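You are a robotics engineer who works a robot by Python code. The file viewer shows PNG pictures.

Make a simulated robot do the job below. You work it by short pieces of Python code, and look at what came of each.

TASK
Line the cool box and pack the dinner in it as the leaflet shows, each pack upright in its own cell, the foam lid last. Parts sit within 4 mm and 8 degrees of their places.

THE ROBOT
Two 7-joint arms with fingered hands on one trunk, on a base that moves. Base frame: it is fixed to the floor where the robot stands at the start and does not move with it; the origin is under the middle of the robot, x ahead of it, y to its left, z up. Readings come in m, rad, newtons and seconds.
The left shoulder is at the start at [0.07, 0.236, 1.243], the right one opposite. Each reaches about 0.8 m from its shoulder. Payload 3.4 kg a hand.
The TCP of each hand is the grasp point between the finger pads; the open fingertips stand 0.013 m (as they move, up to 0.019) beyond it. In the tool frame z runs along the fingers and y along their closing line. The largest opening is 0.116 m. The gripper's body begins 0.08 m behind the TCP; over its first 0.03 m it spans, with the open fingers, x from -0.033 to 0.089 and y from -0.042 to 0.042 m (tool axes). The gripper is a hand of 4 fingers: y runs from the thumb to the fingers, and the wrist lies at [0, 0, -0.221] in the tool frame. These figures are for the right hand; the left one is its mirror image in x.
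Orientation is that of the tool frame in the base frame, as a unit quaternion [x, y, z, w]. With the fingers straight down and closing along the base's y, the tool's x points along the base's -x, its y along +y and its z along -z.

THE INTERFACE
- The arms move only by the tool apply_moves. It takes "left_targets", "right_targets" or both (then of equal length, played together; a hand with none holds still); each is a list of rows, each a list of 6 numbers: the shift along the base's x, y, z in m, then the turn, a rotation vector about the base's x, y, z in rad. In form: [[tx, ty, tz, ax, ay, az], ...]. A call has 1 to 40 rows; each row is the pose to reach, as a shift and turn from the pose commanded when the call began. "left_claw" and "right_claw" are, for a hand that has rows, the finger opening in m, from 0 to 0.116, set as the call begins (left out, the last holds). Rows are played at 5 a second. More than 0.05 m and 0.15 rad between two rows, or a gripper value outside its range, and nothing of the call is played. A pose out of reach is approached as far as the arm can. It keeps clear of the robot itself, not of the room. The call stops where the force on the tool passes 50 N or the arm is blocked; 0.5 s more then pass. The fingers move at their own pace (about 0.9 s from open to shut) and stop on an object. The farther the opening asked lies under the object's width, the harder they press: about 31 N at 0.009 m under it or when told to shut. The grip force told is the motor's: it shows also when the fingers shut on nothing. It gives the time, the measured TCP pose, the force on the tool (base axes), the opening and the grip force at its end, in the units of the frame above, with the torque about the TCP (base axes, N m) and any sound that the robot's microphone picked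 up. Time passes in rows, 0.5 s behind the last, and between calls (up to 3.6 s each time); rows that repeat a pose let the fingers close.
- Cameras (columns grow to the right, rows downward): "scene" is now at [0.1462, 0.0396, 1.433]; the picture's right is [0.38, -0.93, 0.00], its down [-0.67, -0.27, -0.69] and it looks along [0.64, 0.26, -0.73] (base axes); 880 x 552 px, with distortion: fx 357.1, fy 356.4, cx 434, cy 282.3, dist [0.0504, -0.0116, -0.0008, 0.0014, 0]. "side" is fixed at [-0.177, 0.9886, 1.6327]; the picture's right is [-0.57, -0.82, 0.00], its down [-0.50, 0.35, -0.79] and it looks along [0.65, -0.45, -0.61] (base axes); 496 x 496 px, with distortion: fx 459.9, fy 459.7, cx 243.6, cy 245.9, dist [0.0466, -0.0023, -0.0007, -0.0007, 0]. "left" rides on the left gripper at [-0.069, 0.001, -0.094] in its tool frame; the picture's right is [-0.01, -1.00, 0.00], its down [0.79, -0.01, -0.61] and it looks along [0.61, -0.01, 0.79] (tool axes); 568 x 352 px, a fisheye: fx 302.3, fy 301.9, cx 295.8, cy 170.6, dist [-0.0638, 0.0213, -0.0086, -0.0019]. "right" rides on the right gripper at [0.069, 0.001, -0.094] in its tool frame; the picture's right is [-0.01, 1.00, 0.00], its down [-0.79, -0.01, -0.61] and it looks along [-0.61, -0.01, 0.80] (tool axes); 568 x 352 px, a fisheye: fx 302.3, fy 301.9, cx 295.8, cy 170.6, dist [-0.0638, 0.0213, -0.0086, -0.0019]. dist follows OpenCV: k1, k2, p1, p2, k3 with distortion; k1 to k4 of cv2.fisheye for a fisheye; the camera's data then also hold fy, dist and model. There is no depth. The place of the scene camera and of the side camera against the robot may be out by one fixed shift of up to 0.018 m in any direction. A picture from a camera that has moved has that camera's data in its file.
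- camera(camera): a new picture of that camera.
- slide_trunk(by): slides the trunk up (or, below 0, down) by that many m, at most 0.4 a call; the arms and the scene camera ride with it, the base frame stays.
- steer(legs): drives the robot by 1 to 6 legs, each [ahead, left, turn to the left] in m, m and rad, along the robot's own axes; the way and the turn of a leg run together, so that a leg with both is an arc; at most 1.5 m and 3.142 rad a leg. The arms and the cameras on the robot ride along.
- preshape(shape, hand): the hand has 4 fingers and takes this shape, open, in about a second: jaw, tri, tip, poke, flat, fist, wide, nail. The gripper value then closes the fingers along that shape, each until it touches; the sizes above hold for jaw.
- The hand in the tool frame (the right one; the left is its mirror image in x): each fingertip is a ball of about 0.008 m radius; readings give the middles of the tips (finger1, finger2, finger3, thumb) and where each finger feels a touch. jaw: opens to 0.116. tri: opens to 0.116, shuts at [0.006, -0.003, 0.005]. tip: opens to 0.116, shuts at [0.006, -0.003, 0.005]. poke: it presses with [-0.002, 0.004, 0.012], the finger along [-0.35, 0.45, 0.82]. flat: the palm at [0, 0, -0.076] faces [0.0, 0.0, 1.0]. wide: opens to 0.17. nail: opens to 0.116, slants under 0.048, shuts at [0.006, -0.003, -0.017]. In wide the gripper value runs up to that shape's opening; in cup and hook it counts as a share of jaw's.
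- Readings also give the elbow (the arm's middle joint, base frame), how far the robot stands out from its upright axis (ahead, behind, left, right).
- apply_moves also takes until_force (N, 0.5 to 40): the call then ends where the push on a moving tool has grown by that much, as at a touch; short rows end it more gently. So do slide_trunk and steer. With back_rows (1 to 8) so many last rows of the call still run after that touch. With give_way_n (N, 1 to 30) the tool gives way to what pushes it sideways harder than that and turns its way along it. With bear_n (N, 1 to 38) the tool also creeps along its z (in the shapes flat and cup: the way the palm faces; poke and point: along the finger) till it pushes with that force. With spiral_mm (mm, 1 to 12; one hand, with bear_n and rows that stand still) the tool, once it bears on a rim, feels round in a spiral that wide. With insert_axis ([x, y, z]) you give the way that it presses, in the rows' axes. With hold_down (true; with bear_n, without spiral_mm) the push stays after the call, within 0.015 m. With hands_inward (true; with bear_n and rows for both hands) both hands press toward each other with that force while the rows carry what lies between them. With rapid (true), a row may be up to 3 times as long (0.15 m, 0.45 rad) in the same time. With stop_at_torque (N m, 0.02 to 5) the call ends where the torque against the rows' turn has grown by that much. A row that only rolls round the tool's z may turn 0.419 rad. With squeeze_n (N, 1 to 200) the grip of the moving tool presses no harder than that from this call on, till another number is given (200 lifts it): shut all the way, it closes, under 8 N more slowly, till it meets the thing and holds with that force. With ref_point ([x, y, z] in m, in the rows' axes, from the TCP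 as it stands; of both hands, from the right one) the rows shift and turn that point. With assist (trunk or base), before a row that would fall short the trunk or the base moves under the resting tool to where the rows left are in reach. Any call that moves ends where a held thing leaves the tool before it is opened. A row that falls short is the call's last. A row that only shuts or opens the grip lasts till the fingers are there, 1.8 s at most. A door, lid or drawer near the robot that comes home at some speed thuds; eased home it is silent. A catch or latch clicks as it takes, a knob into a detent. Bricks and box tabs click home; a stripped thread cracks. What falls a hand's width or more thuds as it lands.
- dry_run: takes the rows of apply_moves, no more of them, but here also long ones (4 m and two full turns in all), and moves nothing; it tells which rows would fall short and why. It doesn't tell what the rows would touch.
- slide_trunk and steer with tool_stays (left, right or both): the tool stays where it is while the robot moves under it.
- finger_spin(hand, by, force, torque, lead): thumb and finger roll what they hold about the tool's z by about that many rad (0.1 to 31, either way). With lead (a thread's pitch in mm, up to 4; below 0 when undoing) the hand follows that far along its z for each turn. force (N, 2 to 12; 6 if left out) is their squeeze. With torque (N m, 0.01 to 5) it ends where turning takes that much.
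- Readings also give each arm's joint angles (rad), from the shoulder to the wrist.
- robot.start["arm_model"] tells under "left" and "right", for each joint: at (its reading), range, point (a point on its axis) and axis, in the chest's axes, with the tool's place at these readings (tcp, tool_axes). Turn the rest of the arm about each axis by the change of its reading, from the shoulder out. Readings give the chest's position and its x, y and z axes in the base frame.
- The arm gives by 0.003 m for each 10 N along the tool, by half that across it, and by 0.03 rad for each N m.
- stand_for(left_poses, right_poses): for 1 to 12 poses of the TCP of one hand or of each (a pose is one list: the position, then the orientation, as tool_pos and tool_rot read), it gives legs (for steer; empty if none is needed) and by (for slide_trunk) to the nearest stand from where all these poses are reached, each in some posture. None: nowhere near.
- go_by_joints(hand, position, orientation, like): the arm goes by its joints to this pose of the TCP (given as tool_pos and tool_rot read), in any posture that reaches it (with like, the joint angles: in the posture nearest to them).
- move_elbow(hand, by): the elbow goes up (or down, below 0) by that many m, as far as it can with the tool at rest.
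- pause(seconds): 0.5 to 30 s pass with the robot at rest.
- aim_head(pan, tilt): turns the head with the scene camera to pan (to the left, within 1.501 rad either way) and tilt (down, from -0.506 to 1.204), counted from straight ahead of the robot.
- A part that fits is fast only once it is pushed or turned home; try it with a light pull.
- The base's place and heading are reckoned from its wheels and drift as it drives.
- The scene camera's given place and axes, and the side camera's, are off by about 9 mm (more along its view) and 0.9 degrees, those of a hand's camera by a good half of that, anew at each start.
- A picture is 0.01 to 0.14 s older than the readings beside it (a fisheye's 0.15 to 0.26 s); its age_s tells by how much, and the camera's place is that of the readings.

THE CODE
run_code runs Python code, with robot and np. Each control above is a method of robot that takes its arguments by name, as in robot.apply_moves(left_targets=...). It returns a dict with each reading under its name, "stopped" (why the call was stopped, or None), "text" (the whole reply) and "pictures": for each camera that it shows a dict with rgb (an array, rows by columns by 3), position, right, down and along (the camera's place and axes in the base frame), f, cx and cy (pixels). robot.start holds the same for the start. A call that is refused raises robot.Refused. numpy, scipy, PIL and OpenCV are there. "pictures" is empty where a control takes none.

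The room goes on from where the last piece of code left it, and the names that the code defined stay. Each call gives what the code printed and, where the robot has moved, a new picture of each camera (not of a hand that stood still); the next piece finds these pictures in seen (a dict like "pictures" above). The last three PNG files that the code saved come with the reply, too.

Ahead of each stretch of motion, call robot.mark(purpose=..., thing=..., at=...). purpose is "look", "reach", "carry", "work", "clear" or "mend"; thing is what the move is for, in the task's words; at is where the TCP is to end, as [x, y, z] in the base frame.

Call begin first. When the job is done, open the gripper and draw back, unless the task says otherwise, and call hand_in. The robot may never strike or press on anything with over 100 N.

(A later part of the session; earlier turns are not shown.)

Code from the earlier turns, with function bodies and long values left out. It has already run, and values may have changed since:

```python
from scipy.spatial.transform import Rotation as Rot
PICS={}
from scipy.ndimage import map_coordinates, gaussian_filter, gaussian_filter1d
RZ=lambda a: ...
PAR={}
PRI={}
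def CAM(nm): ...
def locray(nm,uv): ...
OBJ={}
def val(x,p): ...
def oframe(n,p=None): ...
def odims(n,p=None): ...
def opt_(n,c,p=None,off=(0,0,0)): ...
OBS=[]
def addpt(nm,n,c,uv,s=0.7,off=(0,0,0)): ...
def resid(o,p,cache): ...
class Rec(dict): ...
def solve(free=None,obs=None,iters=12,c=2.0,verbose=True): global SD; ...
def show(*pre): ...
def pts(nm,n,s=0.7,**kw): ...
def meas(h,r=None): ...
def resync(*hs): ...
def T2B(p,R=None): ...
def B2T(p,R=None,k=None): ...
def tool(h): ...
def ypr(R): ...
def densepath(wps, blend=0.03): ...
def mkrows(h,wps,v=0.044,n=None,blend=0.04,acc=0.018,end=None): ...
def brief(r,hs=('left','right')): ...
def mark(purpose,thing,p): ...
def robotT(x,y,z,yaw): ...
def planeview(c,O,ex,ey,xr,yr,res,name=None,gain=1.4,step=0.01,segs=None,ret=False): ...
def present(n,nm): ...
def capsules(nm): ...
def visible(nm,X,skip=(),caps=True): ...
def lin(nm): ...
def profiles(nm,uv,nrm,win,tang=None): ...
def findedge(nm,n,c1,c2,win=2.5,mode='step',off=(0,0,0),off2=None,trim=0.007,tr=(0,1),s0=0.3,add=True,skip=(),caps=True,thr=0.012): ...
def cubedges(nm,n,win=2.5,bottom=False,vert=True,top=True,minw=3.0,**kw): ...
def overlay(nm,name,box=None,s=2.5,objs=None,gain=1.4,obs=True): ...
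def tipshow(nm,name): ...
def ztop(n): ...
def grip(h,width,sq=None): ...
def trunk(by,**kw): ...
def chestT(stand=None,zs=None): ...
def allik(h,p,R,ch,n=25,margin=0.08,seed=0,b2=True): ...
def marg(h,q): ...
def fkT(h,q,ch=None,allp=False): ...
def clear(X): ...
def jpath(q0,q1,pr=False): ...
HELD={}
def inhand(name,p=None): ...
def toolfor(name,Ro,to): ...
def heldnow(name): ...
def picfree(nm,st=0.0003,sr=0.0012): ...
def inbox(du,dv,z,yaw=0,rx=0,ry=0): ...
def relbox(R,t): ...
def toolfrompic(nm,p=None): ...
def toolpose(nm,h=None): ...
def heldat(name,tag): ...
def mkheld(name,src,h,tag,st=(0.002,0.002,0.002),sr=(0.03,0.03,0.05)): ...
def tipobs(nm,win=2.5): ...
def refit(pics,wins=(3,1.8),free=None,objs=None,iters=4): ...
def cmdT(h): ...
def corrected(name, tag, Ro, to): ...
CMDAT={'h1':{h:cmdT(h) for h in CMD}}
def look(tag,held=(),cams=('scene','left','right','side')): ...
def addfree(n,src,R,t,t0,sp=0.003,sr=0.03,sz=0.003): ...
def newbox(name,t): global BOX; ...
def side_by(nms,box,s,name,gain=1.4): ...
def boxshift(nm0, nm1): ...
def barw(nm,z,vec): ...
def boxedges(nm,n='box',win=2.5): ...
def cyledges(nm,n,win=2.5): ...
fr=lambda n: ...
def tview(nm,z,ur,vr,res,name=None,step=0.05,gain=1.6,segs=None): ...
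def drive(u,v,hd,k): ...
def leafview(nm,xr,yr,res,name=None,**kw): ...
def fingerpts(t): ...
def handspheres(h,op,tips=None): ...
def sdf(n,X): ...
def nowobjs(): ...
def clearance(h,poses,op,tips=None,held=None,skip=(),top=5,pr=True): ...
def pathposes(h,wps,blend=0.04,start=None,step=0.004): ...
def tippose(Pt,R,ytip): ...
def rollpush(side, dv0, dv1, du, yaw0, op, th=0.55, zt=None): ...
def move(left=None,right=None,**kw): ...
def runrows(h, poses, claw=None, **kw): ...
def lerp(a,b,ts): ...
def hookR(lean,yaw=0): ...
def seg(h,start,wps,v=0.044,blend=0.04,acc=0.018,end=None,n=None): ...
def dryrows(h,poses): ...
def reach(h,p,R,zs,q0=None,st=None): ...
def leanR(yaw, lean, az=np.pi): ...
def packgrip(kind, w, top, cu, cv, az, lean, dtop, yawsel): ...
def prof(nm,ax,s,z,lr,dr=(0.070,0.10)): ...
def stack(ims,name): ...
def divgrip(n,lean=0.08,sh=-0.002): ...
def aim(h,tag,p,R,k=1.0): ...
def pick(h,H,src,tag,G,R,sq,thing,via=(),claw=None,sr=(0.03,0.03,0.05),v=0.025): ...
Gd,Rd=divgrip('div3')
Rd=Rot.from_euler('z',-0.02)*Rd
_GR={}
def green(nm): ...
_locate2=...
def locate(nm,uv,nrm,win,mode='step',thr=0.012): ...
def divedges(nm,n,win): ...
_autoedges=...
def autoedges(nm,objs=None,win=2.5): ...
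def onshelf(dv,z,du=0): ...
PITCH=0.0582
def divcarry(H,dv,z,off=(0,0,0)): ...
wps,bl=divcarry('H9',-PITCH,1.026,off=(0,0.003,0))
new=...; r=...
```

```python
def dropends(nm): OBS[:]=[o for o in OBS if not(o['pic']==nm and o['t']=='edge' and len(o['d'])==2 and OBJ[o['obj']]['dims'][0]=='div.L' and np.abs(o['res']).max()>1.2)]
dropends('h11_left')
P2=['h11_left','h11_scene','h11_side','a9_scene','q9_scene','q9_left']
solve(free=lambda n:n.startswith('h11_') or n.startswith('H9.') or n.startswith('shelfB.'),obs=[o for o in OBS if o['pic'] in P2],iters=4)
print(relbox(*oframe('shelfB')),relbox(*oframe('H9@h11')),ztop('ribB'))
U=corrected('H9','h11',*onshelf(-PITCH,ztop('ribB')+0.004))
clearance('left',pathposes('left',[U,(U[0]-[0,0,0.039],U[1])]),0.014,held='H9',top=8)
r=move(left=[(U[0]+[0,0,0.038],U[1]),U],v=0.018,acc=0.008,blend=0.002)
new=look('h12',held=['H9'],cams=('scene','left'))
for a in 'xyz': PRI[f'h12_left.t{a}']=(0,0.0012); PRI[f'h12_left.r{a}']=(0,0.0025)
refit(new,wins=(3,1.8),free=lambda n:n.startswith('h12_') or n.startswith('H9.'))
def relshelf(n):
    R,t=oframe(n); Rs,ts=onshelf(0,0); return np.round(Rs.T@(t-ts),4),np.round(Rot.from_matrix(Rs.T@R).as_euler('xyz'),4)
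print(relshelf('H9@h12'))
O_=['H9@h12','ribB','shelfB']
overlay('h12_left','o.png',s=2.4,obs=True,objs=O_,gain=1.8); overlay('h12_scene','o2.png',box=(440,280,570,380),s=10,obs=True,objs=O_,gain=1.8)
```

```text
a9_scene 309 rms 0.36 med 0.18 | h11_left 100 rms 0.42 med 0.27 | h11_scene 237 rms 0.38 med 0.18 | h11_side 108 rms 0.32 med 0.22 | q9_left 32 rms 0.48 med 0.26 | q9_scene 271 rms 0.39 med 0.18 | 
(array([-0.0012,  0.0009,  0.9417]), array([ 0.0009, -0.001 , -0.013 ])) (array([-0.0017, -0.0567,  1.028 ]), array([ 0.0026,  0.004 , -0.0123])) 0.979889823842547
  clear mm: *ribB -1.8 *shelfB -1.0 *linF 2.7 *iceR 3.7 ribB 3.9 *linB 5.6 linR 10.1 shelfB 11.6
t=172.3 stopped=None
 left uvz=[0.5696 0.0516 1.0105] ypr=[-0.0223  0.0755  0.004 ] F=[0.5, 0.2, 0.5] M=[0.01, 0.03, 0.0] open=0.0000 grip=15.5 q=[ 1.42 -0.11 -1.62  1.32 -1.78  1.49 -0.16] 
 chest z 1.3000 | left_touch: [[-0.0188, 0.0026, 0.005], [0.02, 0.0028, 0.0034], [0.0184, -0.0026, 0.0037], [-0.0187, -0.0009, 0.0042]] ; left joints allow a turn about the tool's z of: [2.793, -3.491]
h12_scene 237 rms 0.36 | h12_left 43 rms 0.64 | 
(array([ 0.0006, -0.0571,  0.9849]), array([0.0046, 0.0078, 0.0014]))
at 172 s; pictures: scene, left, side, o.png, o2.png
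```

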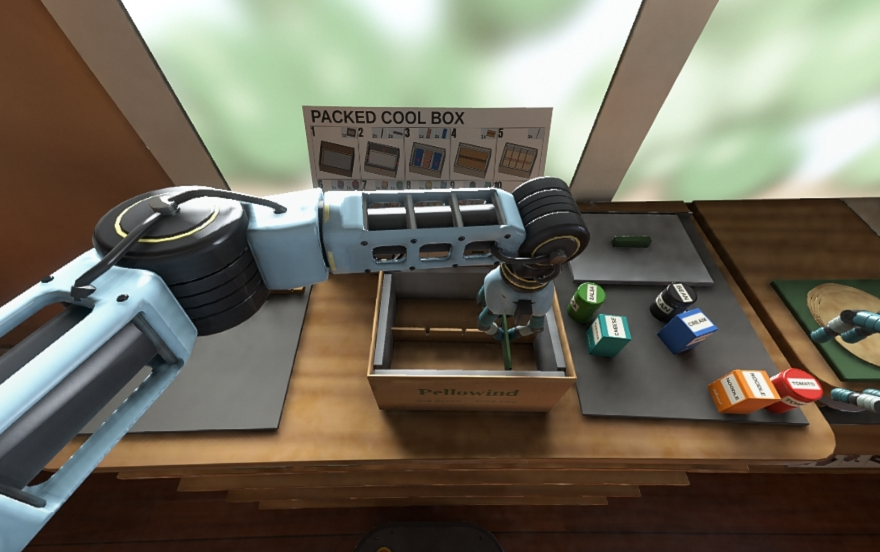

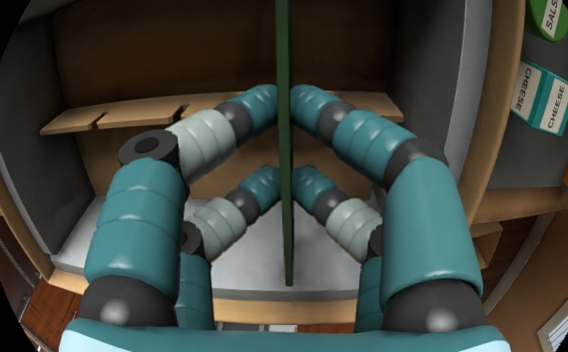

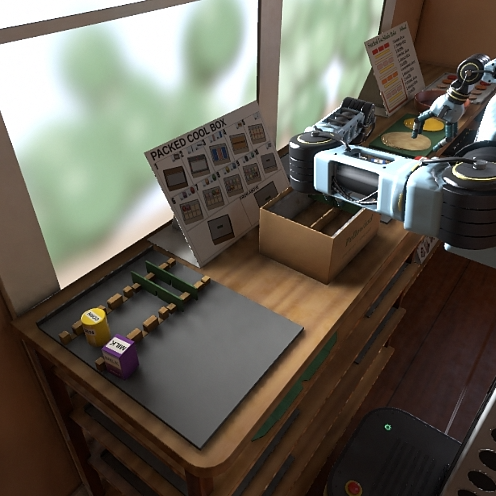

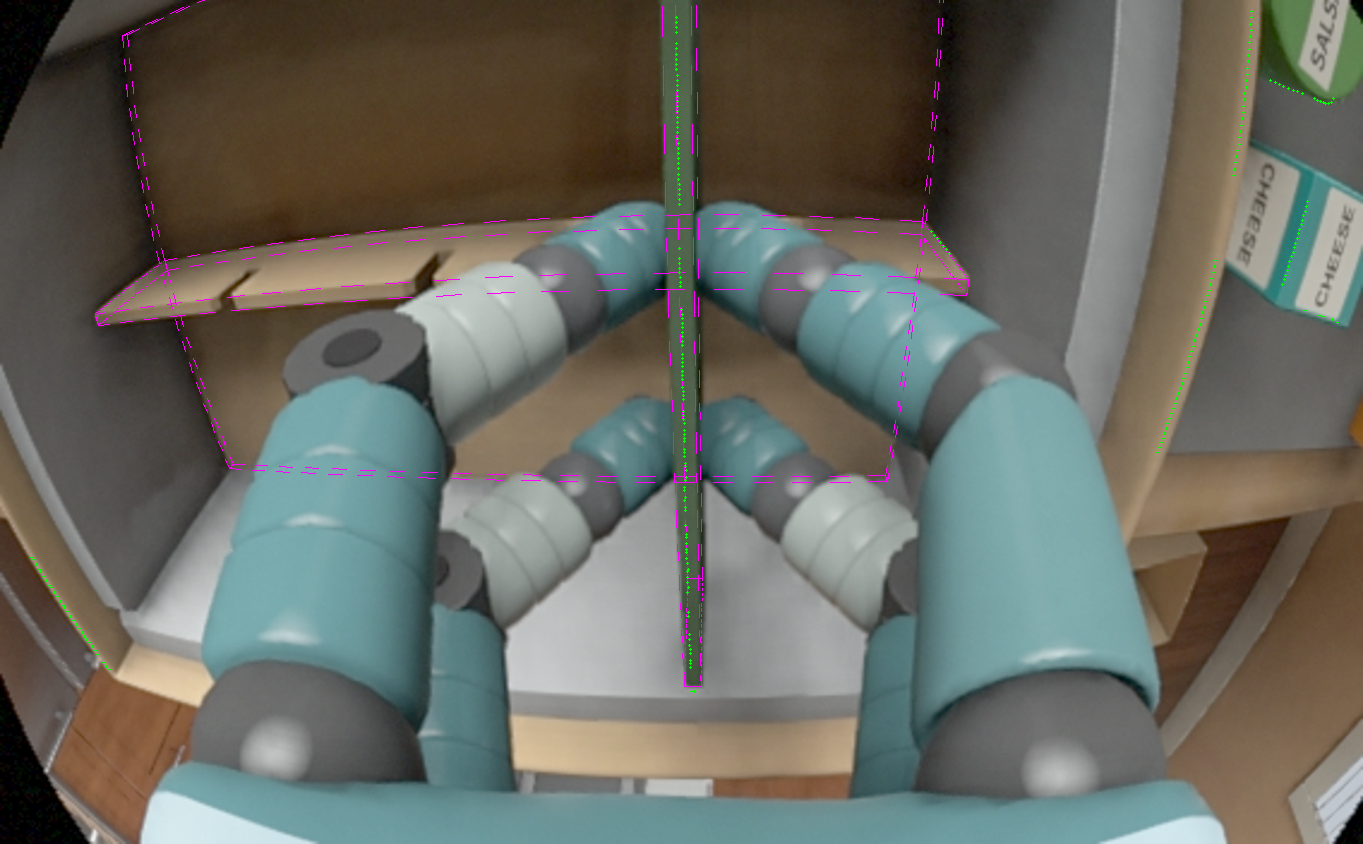

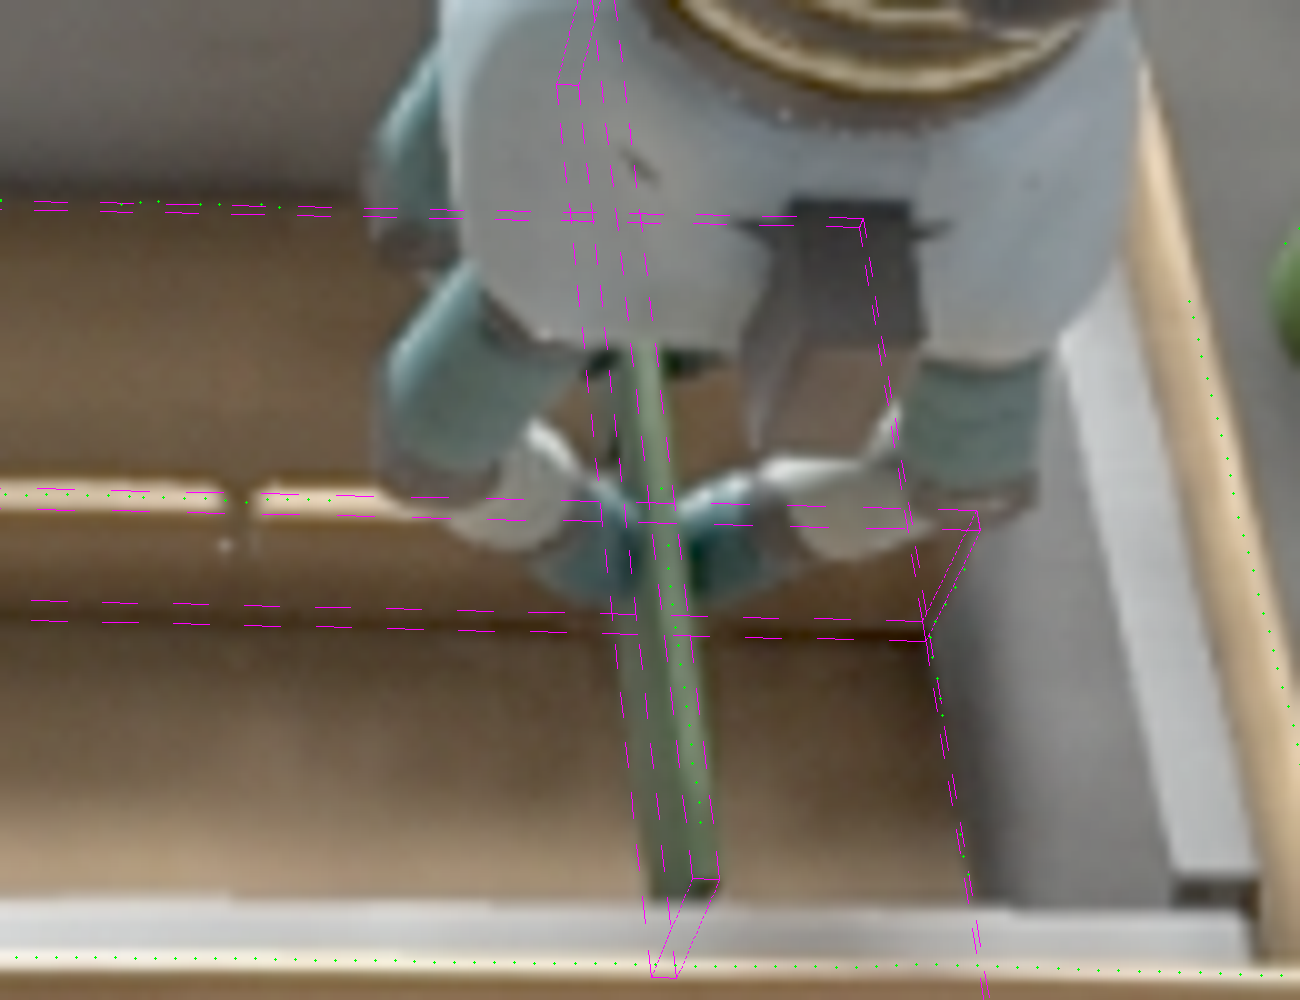

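```python
U=corrected('H9','h12',*onshelf(-PITCH+0.0002,0.983,du=0.0002)); U=(U[0],cmdT('left')[1]); D=(U[0]-[0,0,0.983-0.9415],U[1])
r=move(left=[U,D],v=0.005,acc=0.003,blend=0.0005,until_force=3)
new=look('d10',held=['H9'],cams=('scene','left'))
for a in 'xyz': PRI[f'd10_left.t{a}']=(0,0.0012); PRI[f'd10_left.r{a}']=(0,0.0025)
refit(new,wins=(3,1.8),free=lambda n:n.startswith('d10_') or n.startswith('H9.'))
print(relshelf('H9@d10'),ztop('shelfB'))
O_=['H9@d10','ribB','shelfB']
overlay('d10_left','o.png',s=2.4,obs=True,objs=O_,gain=1.8); overlay('d10_scene','o2.png',box=(380,280,570,380),s=7,obs=True,objs=O_,gain=1.8)
```

```text
t=174.8 stopped=stopped in row 10 (left hand): the force on the tool changed by as much as was asked; the commanded pose now lies on the row's line, as far along as the tool got
 left uvz=[0.5705 0.0514 0.9747] ypr=[-0.0222  0.0759  0.006 ] F=[-0.2, 0.7, 1.2] M=[0.03, -0.08, 0.02] open=0.0000 grip=16.1 q=[ 1.36 -0.12 -1.68  1.28 -1.83  1.43 -0.17] 
 chest z 1.2999 | left_touch: [[-0.0194, 0.0016, 0.0048], [0.0185, 0.0015, 0.0038], [0.0189, -0.002, 0.0032], [-0.0192, -0.0019, 0.0052]] ; left joints allow a turn about the tool's z of: [2.793, -3.316] ; stopped in row 10 (left hand): the force on the tool changed by as much as was asked; the commanded pose now lies on the row's line, as far along as the tool got
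d10_scene 236 rms 0.40 | d10_left 36 rms 0.49 | 
(array([ 0.0002, -0.058 ,  0.9455]), array([ 0.0048,  0.0071, -0.0001])) 0.9446059022812378
at 175 s; pictures: scene, left, side, o.png, o2.png
```

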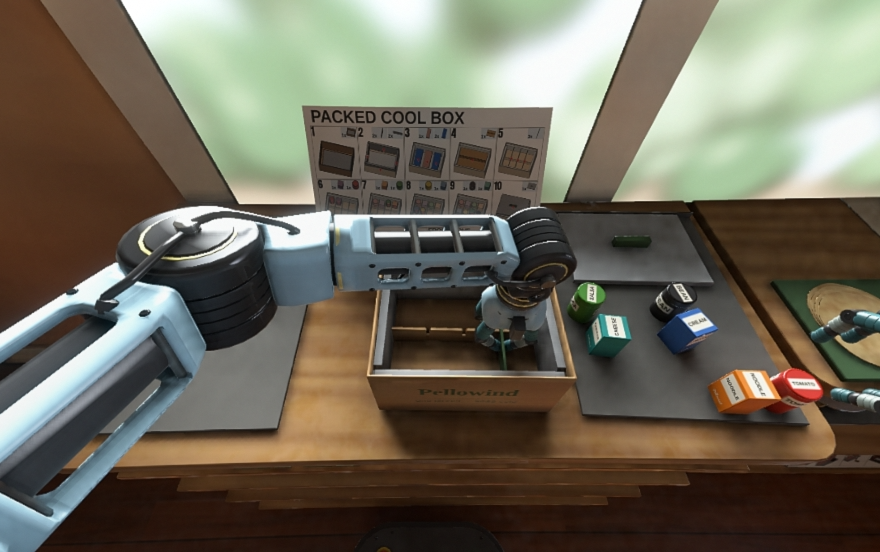

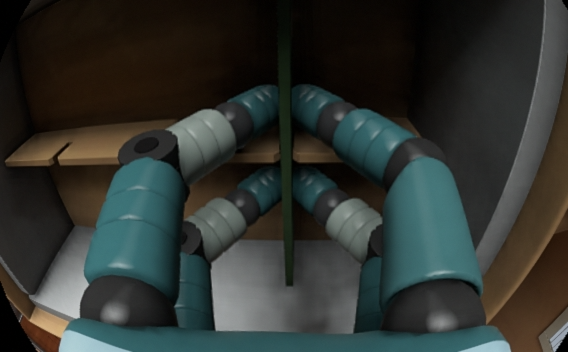

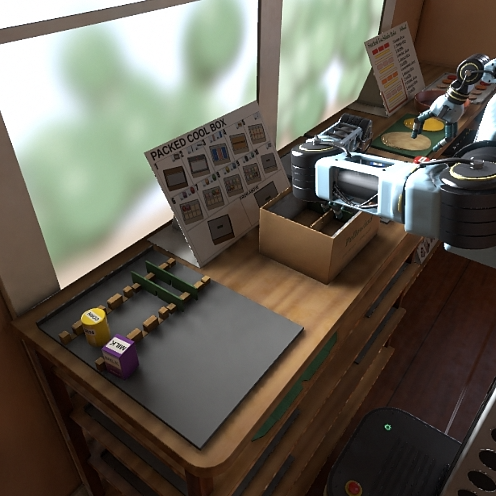

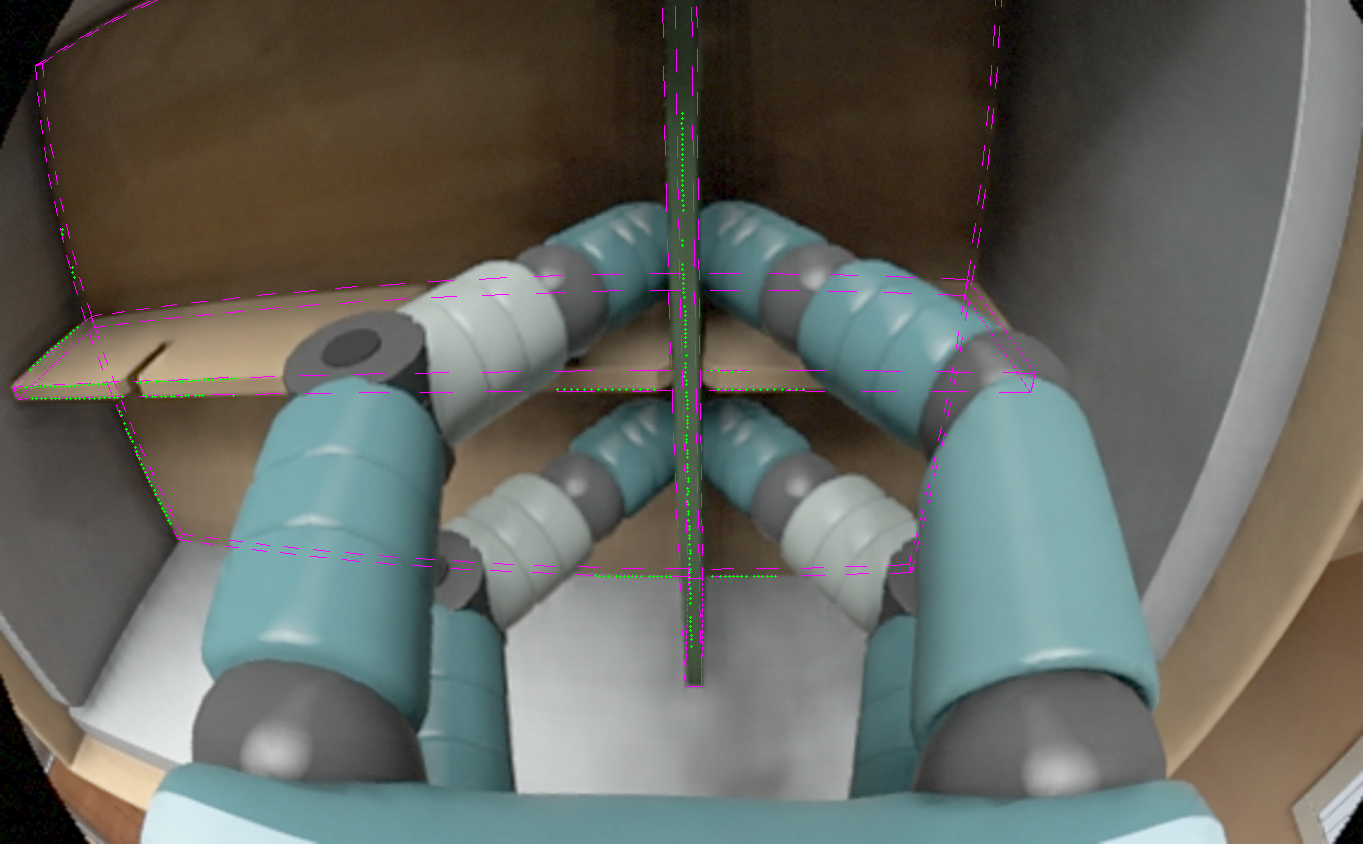

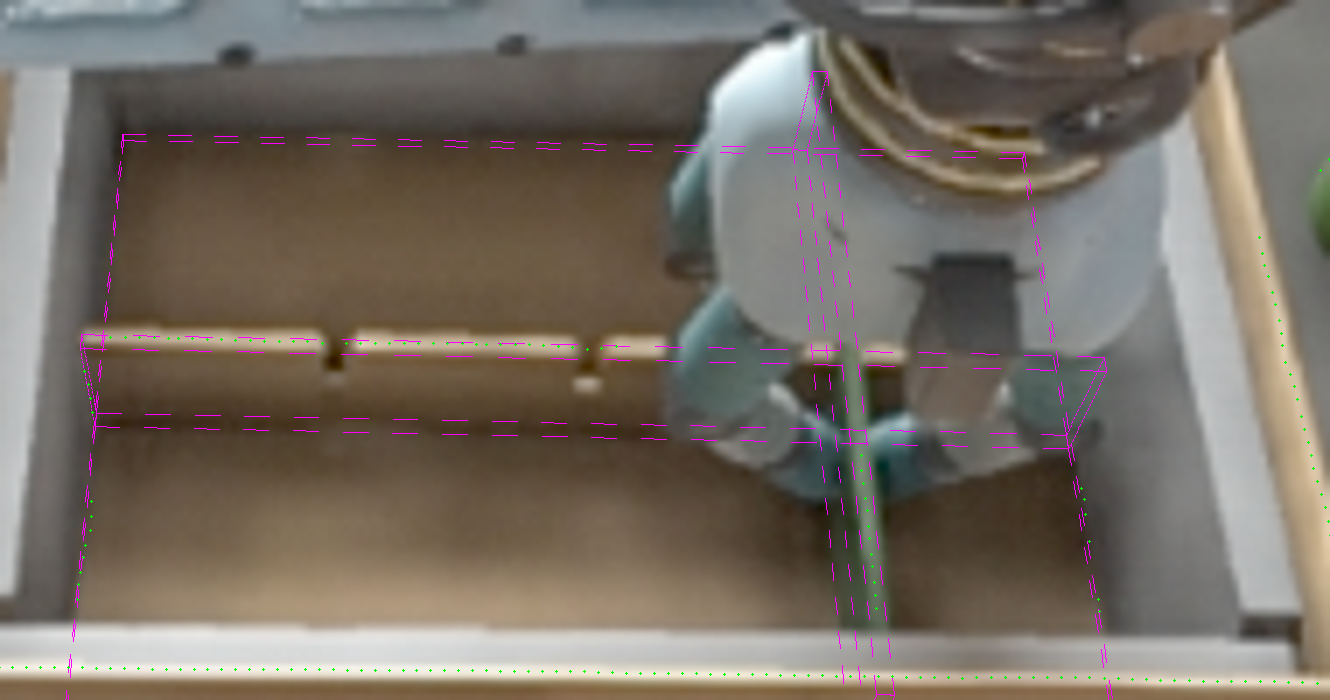

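```python
def loosen(tag,h):
    for a in 'xyz': PRI[f'{tag}_{h}.t{a}']=(0,0.0012); PRI[f'{tag}_{h}.r{a}']=(0,0.0025)
def forget(*ns,sp=0.0015,sr=0.01):
    OBS[:]=[o for o in OBS if o.get('obj') not in ns]
    for n in ns:
        for k,s in(('u',sp),('v',sp),('yaw',sr)):
            if n+'.'+k in PAR: PRI[n+'.'+k]=(PAR[n+'.'+k],s)
def divnext(H,dtag,name,nxt,tag,thing):
    R_,t_=oframe(H+'@'+dtag); t_=t_.copy(); t_[2]=ztop('shelfB')
    Gd,Rd=divgrip(nxt); Rd=Rot.from_euler('z',-0.015)*Rd; p0,R0=cmdT('left')
    wps=[(p0+[0,0,0.10],R0),(np.array([0.63,0.36,1.08]),Rd),(Gd+[-0.015,0.0,0.085],Rd),(Gd+[0,0,0.035],Rd)]; bl=[0.04,0.08,0.04]
    c=clearance('left',pathposes('left',wps,blend=bl),0.016)
    mark('clear',thing,wps[0][0])
    r=move(left=wps,blend=bl,lclaw=0.016,acc=0.012)
    addfree(name,HELD[H]['src'],RZ(Rot.from_matrix(R_).as_euler('xyz')[2]),t_,r['clock']-0.1,sp=0.0015,sz=0.001); PRI[name+'.ry']=(0,0.004)
    new=look(tag,cams=('scene','left','side')); loosen(tag,'left'); forget('shelfB','ribB')
    refit(new,free=lambda n:n.startswith(tag+'_') or n.split('.')[0] in('shelfB',name,nxt))
    print('shelf',relbox(*oframe('shelfB')),name,relbox(*oframe(name)))
    print(nxt,np.round(oframe(nxt)[1],4),round(PAR[nxt+'.yaw'],4),cmdT('left')[0],toolfrompic(tag+'_left')[0])
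    overlay(tag+'_left','o.png',s=2.0,obs=True,gain=1.8); overlay(tag+'_scene','o2.png',box=(355,240,595,400),s=5,obs=True,objs=['shelfB','ribB',name],gain=1.8)
divnext('H9','d10','divR','div2','a10','first divider')
```

```text
clear mm: ribB 4.1 linR 8.7 shelfB 15.6 div2 18.9 box 21.4
t=178.9 stopped=None
 left uvz=[0.7503 0.4751 0.9742] ypr=[0.002  0.0735 0.0052] F=[0.4, 0.1, -0.9] M=[0.01, 0.0, 0.01] open=0.0162 grip=0.0 q=[ 1.35  0.65 -1.52  1.01 -1.7   1.33 -1.21] 
 chest z 1.2985 | left joints allow a turn about the tool's z of: [1.745, -4.189]
a10_scene 322 rms 0.35 | a10_left 61 rms 0.68 | a10_side 113 rms 0.44 | 
shelf (array([0.0001, 0.0004, 0.9408]), array([-0.0006,  0.0011, -0.0126])) divR (array([-0.0018, -0.0576,  0.9446]), array([ 0.0061, -0.    , -0.0137]))
div2 [0.7524 0.4748 0.9107] 0.0224 [0.7499 0.4747 0.9745] [0.7514 0.475  0.9735]
at 179 s; pictures: scene, left, side, o.png, o2.png
```

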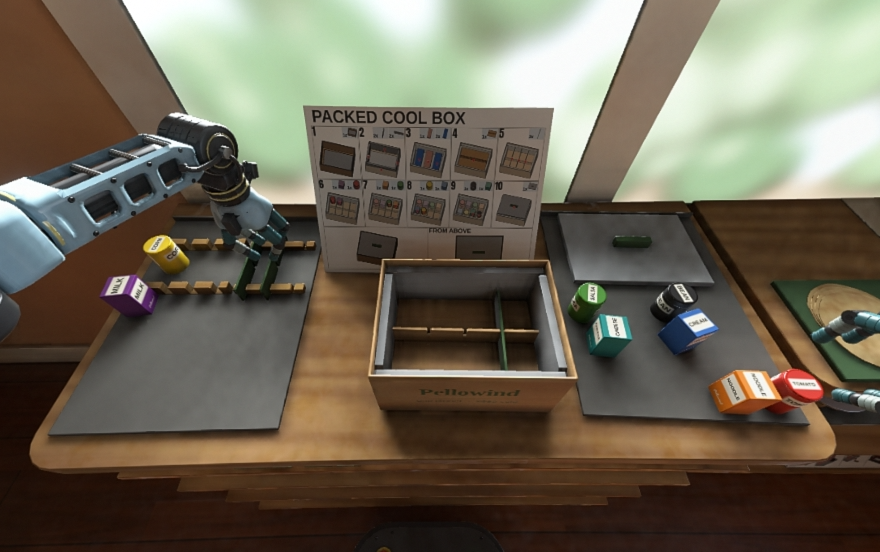

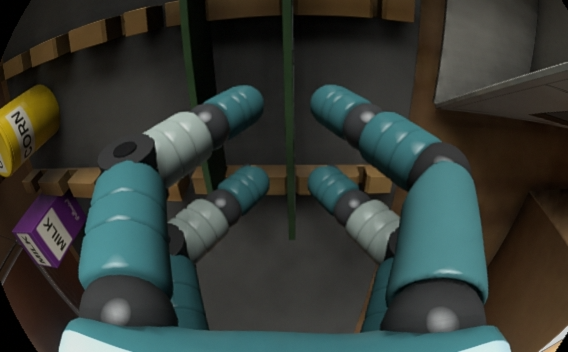

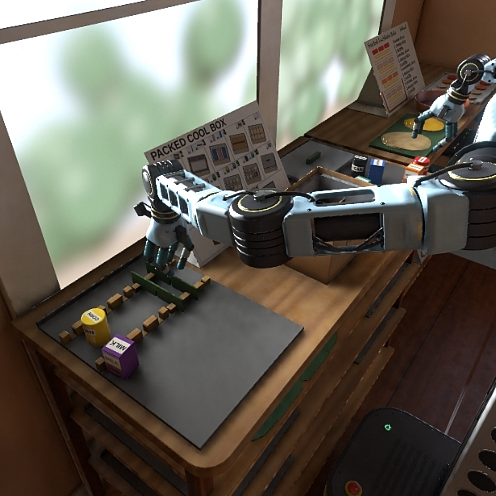

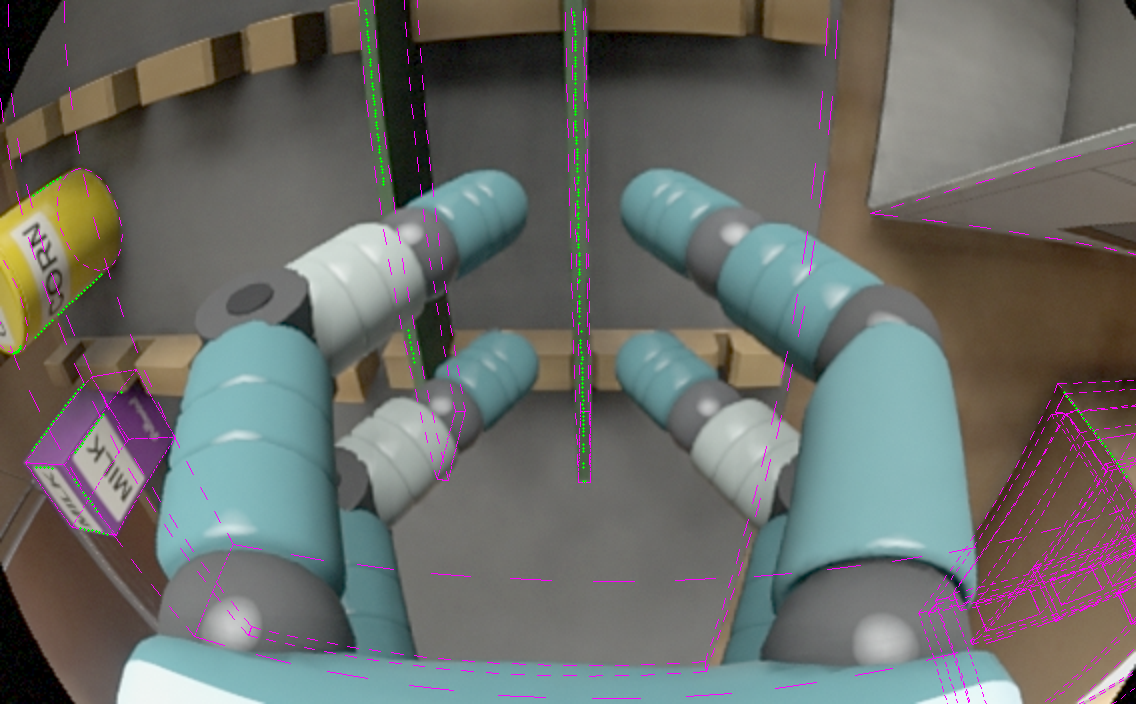

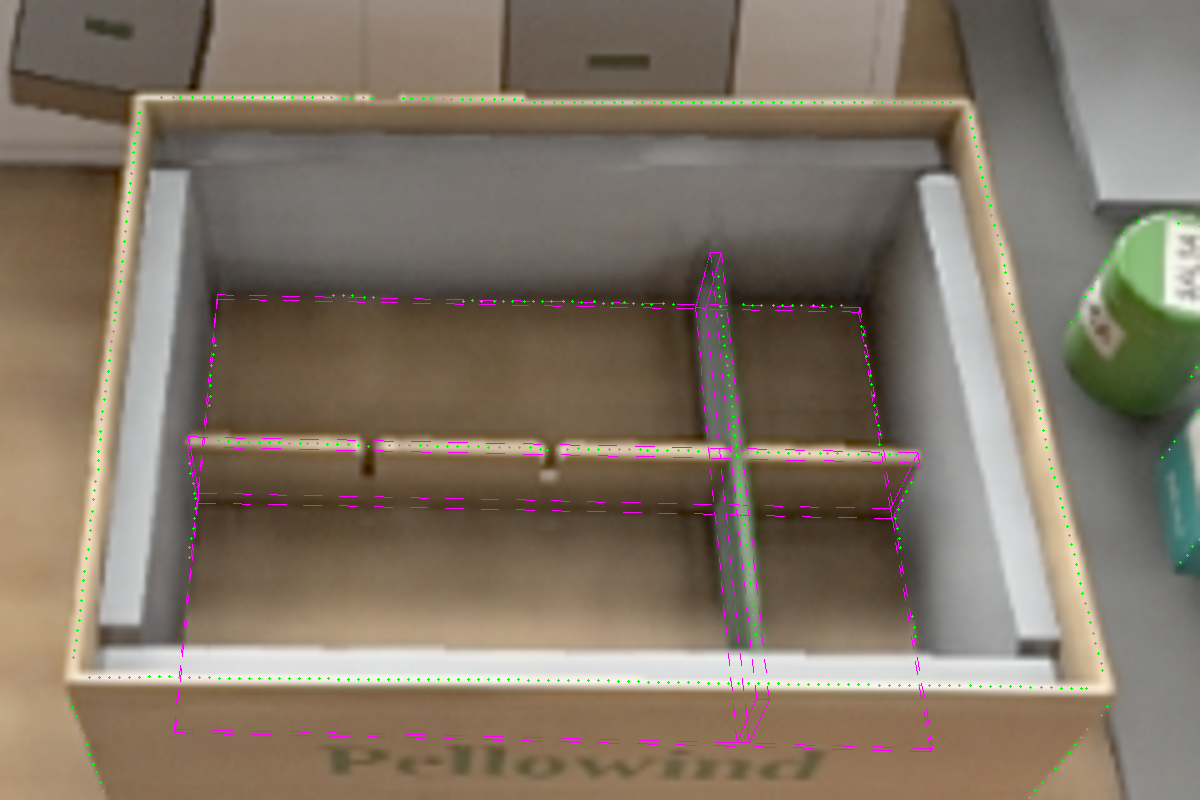

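```python
PAR['shelfB.z']=0.9415; PRI['shelfB.z']=(0.9415,0.0002)
solve(free=lambda n:n.startswith('shelfB.'),obs=[o for o in OBS if o['pic'].startswith('a10')],iters=3,verbose=False); print(relbox(*oframe('shelfB')))
_pick=pick
def divcycle(H,src,atag,dv,htag,thing):
    Gd,Rd=divgrip(src); Rd=Rot.from_euler('z',-0.015)*Rd
    g=aim('left',atag,Gd,Rd); mark('reach',thing,Gd)
    r=move(left=[g],v=0.025,acc=0.012,end=0.007)
    if r['stopped'] or np.linalg.norm(r['left_ft_force'])>3: print('!!!'); return False
    tg='g'+H; new=look(tg,cams=('left',)); loosen(tg,'left')
    for k in PAR:
        if k.startswith(tg+'_left'): PAR[k]=PAR[k.replace(tg,atag)]
    refit(new,free=lambda n:n.startswith(tg+'_'))
    mkheld(H,src,'left',tg,st=(0.0007,0.002,0.001),sr=(0.05,0.01,0.04)); OBJ[src]['t1']=r['clock']+0.1
    r=grip('left',0.0,16); print(HELD[H]['tcp'])
    if any(t is None or t=='-' for t in r['left_touch']): print('touch?',r['left_touch'])
    tq='q'+H; new=look(tq,held=[H],cams=('left','scene')); loosen(tq,'left')
    for k in PAR:
        if k.startswith(tq+'_left'): PAR[k]=PAR[k.replace(tq,tg)]
    refit(new,free=lambda n:n.startswith(tq+'_') or n.startswith(H+'.'))
    print([ (k,round(PAR[k],4)) for k in PAR if k.startswith(H+'.')])
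    wps,bl=divcarry(H,dv,ztop('ribB')+0.005,off=(-0.0003,0.0025,-0.001))
    wps=wps[:-1]+[(wps[-1][0]+[0,0,0.04],wps[-1][1]),wps[-1]]; bl=bl+[0.002]
    c=clearance('left',pathposes('left',wps,blend=bl),0.002,held=H,top=8)
    st=cmdT('left'); a=seg('left',st,wps[:-1],blend=bl[:-1],acc=0.012,end=0.012); b=seg('left',wps[-2],wps[-1:],v=0.014,acc=0.008,end=0.007)
    mark('carry',thing,toolfor(H,*onshelf(dv,0.9445))[0])
    r=runrows('left',a+b)
    new=look(htag,held=[H],cams=('scene','left')); loosen(htag,'left')
    refit(new,wins=(3,2.5,1.8),free=lambda n:n.startswith(htag+'_') or n.startswith(H+'.')); dropends(htag+'_left')
    solve(free=lambda n:n.startswith(htag+'_') or n.startswith(H+'.'),obs=[o for o in OBS if o['pic'] in new or o['pic'].startswith(tq)],iters=3,verbose=False)
    print([ (k,round(PAR[k],4)) for k in PAR if k.startswith(H+'.')]); print(relshelf(H+'@'+htag),CMDAT[htag]['left'][0]-toolfrompic(htag+'_left')[0])
    O_=[H+'@'+htag,'ribB','shelfB','divR']
    overlay(htag+'_left','o.png',s=2.4,obs=True,objs=O_,gain=1.8); overlay(htag+'_scene','o2.png',box=(380,280,570,380),s=7,obs=True,objs=O_,gain=1.8)
    return True
divcycle('H10','div2','a10',0.0,'h13','second divider')
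```

```text
(array([-0.0003,  0.0004,  0.9415]), array([-0.0002,  0.0015, -0.0123]))
t=180.0 stopped=None
 left uvz=[0.7493 0.4737 0.9403] ypr=[0.002  0.0735 0.0052] F=[-0.3, 0.5, 0.1] M=[0.0, 0.03, 0.04] open=0.0162 grip=0.0 q=[ 1.29  0.62 -1.53  0.96 -1.72  1.27 -1.23] 
 chest z 1.2985 | left joints allow a turn about the tool's z of: [1.745, -4.189]
gH10_left 42 rms 0.60 | 
t=181.5 stopped=None
 left uvz=[0.7493 0.4738 0.9402] ypr=[0.004  0.0755 0.005 ] F=[-0.1, 1.1, -0.6] M=[0.0, -0.01, 0.03] open=0.0000 grip=16.3 q=[ 1.29  0.62 -1.53  0.96 -1.72  1.27 -1.23] 
 chest z 1.2985 | left_mean force: [-0.14, -0.05, -0.04] ; left_touch: [[-0.0195, 0.0027, 0.0049], [0.0188, 0.0024, 0.0037], [0.0185, -0.0019, 0.0037], [-0.0189, -0.0013, 0.0039]] ; right_mean force: [-0.14, -0.23, -0.02] ; left joints allow a turn about the tool's z of: [1.745, -4.189]
 tips [[-0.0186, 0.0077, 0.0056], [0.0185, 0.0072, 0.0043], [0.0188, -0.0071, 0.0042], [-0.0188, -0.0059, 0.0031]]
[-0.0025 -0.0014  0.0311]
qH10_left 42 rms 0.65 | qH10_scene 298 rms 0.36 | 
[('H10.dx', np.float64(-0.0003)), ('H10.ax', np.float64(0.0052)), ('H10.dy', np.float64(-0.0011)), ('H10.ay', np.float64(0.0094)), ('H10.dz', np.float64(0.0017)), ('H10.az', np.float64(-0.0023))]
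  clear mm: *tray 3.5 *trL 3.5 *ribB 4.0 *linF 4.1 *linB 4.3 div1 10.2 *box 16.2 tray 18.5
t=186.1 stopped=None
 left uvz=[0.5722 0.111  1.0123] ypr=[-0.0288  0.0812 -0.0113] F=[0.9, 0.2, -0.7] M=[-0.01, -0.03, 0.02] open=0.0000 grip=16.3 q=[ 1.44  0.12 -1.63  1.56 -1.78  1.47 -0.15] 
 chest z 1.2977 | left_touch: [[-0.0189, 0.0013, 0.0052], [0.0195, 0.0021, 0.0046], [0.0189, -0.0016, 0.0038], [-0.0192, -0.0026, 0.0043]] ; left joints allow a turn about the tool's z of: [2.793, -3.491]
h13_scene 251 rms 0.37 | h13_left 50 rms 0.44 | 
[('H10.dx', np.float64(-0.0005)), ('H10.ax', np.float64(0.0039)), ('H10.dy', np.float64(-0.0011)), ('H10.ay', np.float64(0.0093)), ('H10.dz', np.float64(0.0016)), ('H10.az', np.float64(-0.0099))]
(array([0.0005, 0.0015, 0.9839]), array([-0.0008,  0.0054, -0.0094])) [-0.0011  0.001  -0.0004]
at 186 s; pictures: scene, left, side, o.png, o2.png
```

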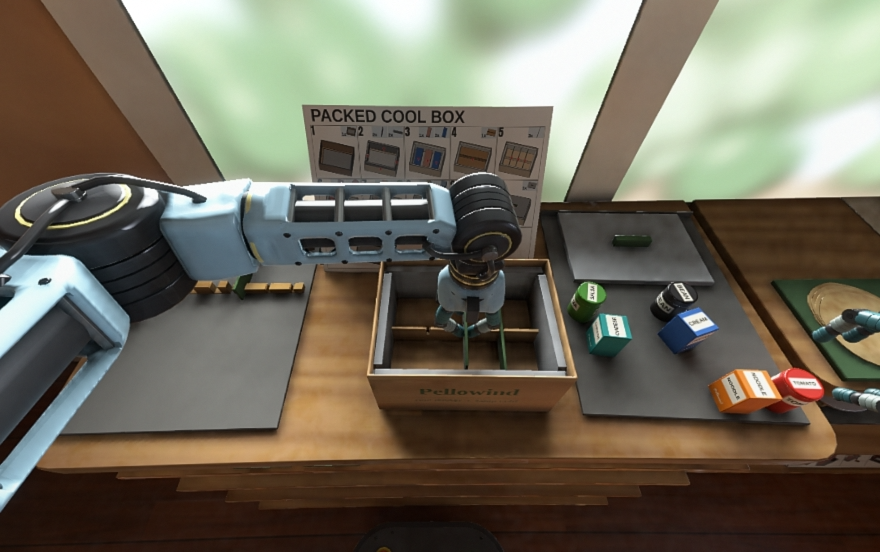

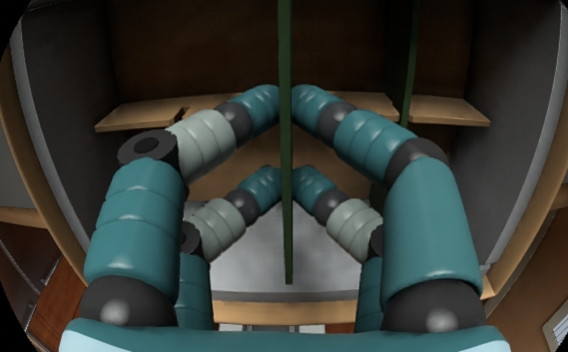

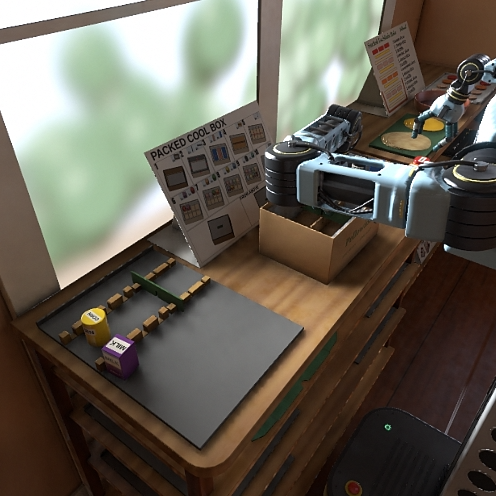

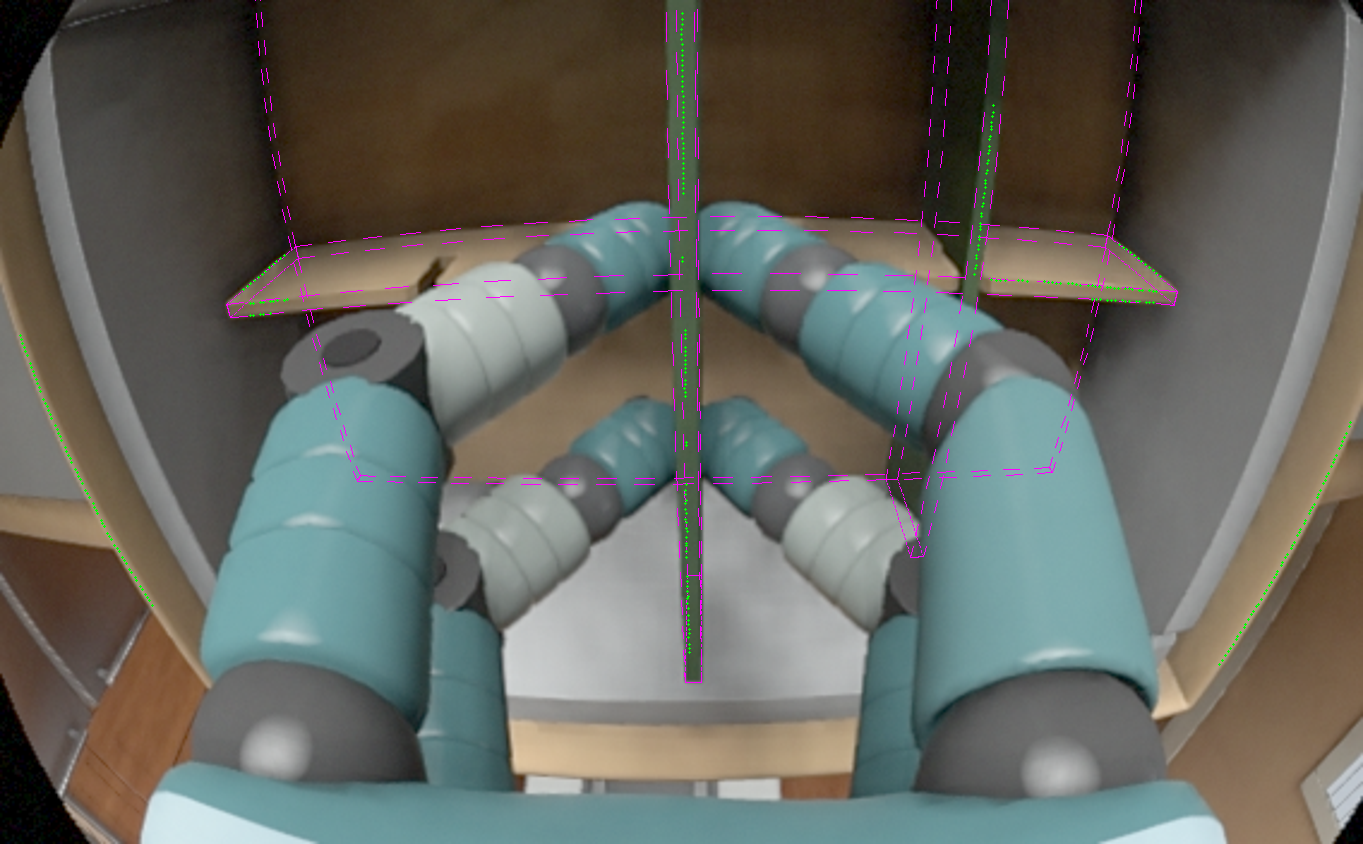

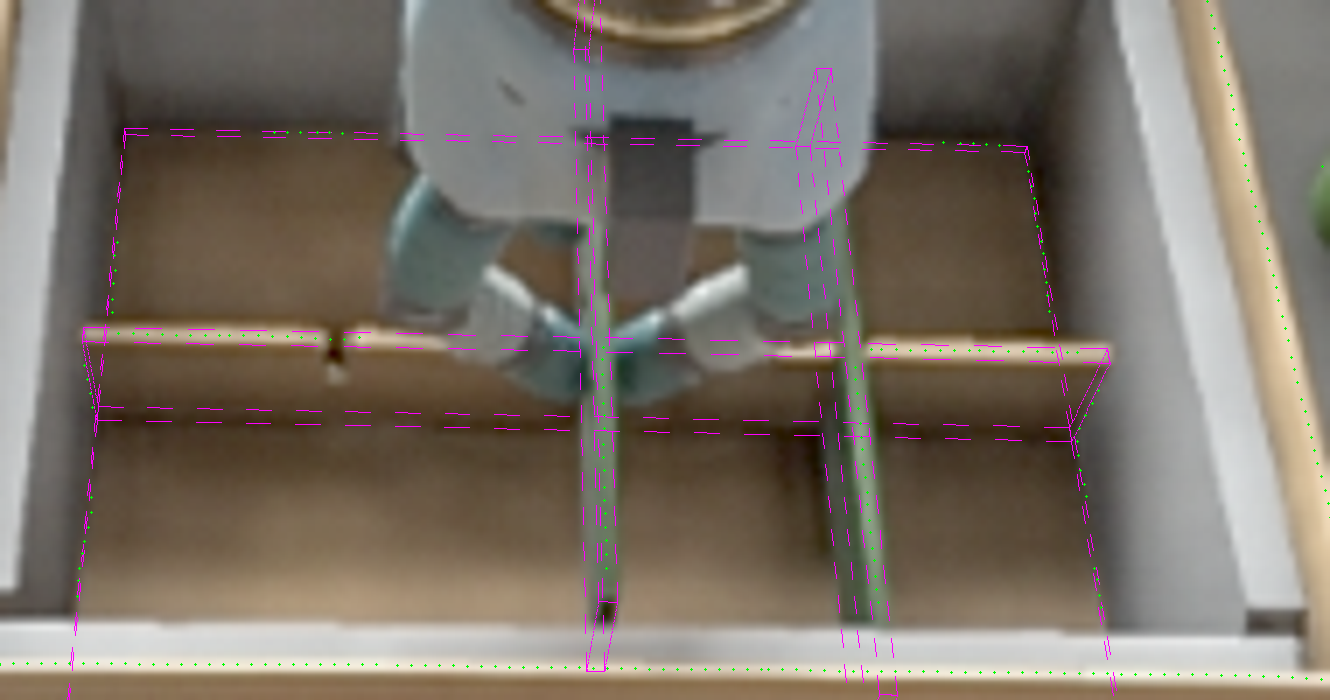

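```python
def divinsert(H,htag,dv,dtag,du=0.0003):
    R,t=onshelf(dv,0.9825,du=du); U=corrected(H,htag,R@RZ(0.005),t); D=(U[0]-[0,0,0.9825-0.9412],U[1])
    r=move(left=[U,D],v=0.005,acc=0.003,blend=0.0005,until_force=3)
    new=look(dtag,held=[H],cams=('scene','left')); loosen(dtag,'left')
    refit(new,wins=(3,1.8),free=lambda n:n.startswith(dtag+'_') or n.startswith(H+'.'))
    q=relshelf(H+'@'+dtag); print(q,ztop('shelfB'))
    overlay(dtag+'_left','o3.png',s=2.0,obs=True,objs=[H+'@'+dtag,'ribB','shelfB'],gain=1.8)
    return q[0][2]<0.9465
ok=divinsert('H10','h13',0.0,'d11')
```

```text
t=188.8 stopped=stopped in row 11 (left hand): the force on the tool changed by as much as was asked; the commanded pose now lies on the row's line, as far along as the tool got
 left uvz=[0.5722 0.1077 0.9754] ypr=[-0.0106  0.0858 -0.0072] F=[-1.5, -0.4, 0.9] M=[-0.04, -0.03, -0.01] open=0.0000 grip=15.9 q=[ 1.39  0.1  -1.69  1.52 -1.83  1.41 -0.13] 
 chest z 1.2975 | left_touch: [[-0.0189, 0.0019, 0.0051], [0.019, 0.0025, 0.0043], [0.0192, -0.0016, 0.0036], [-0.0194, -0.0021, 0.0035]] ; left joints allow a turn about the tool's z of: [2.793, -3.665] ; stopped in row 11 (left hand): the force on the tool changed by as much as was asked; the commanded pose now lies on the row's line, as far along as the tool got
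d11_scene 247 rms 0.40 | d11_left 48 rms 0.35 | 
(array([-0.0006, -0.0001,  0.9443]), array([0.0037, 0.0011, 0.0079])) 0.9443633775296576
at 189 s; pictures: scene, left, side, o3.png
```

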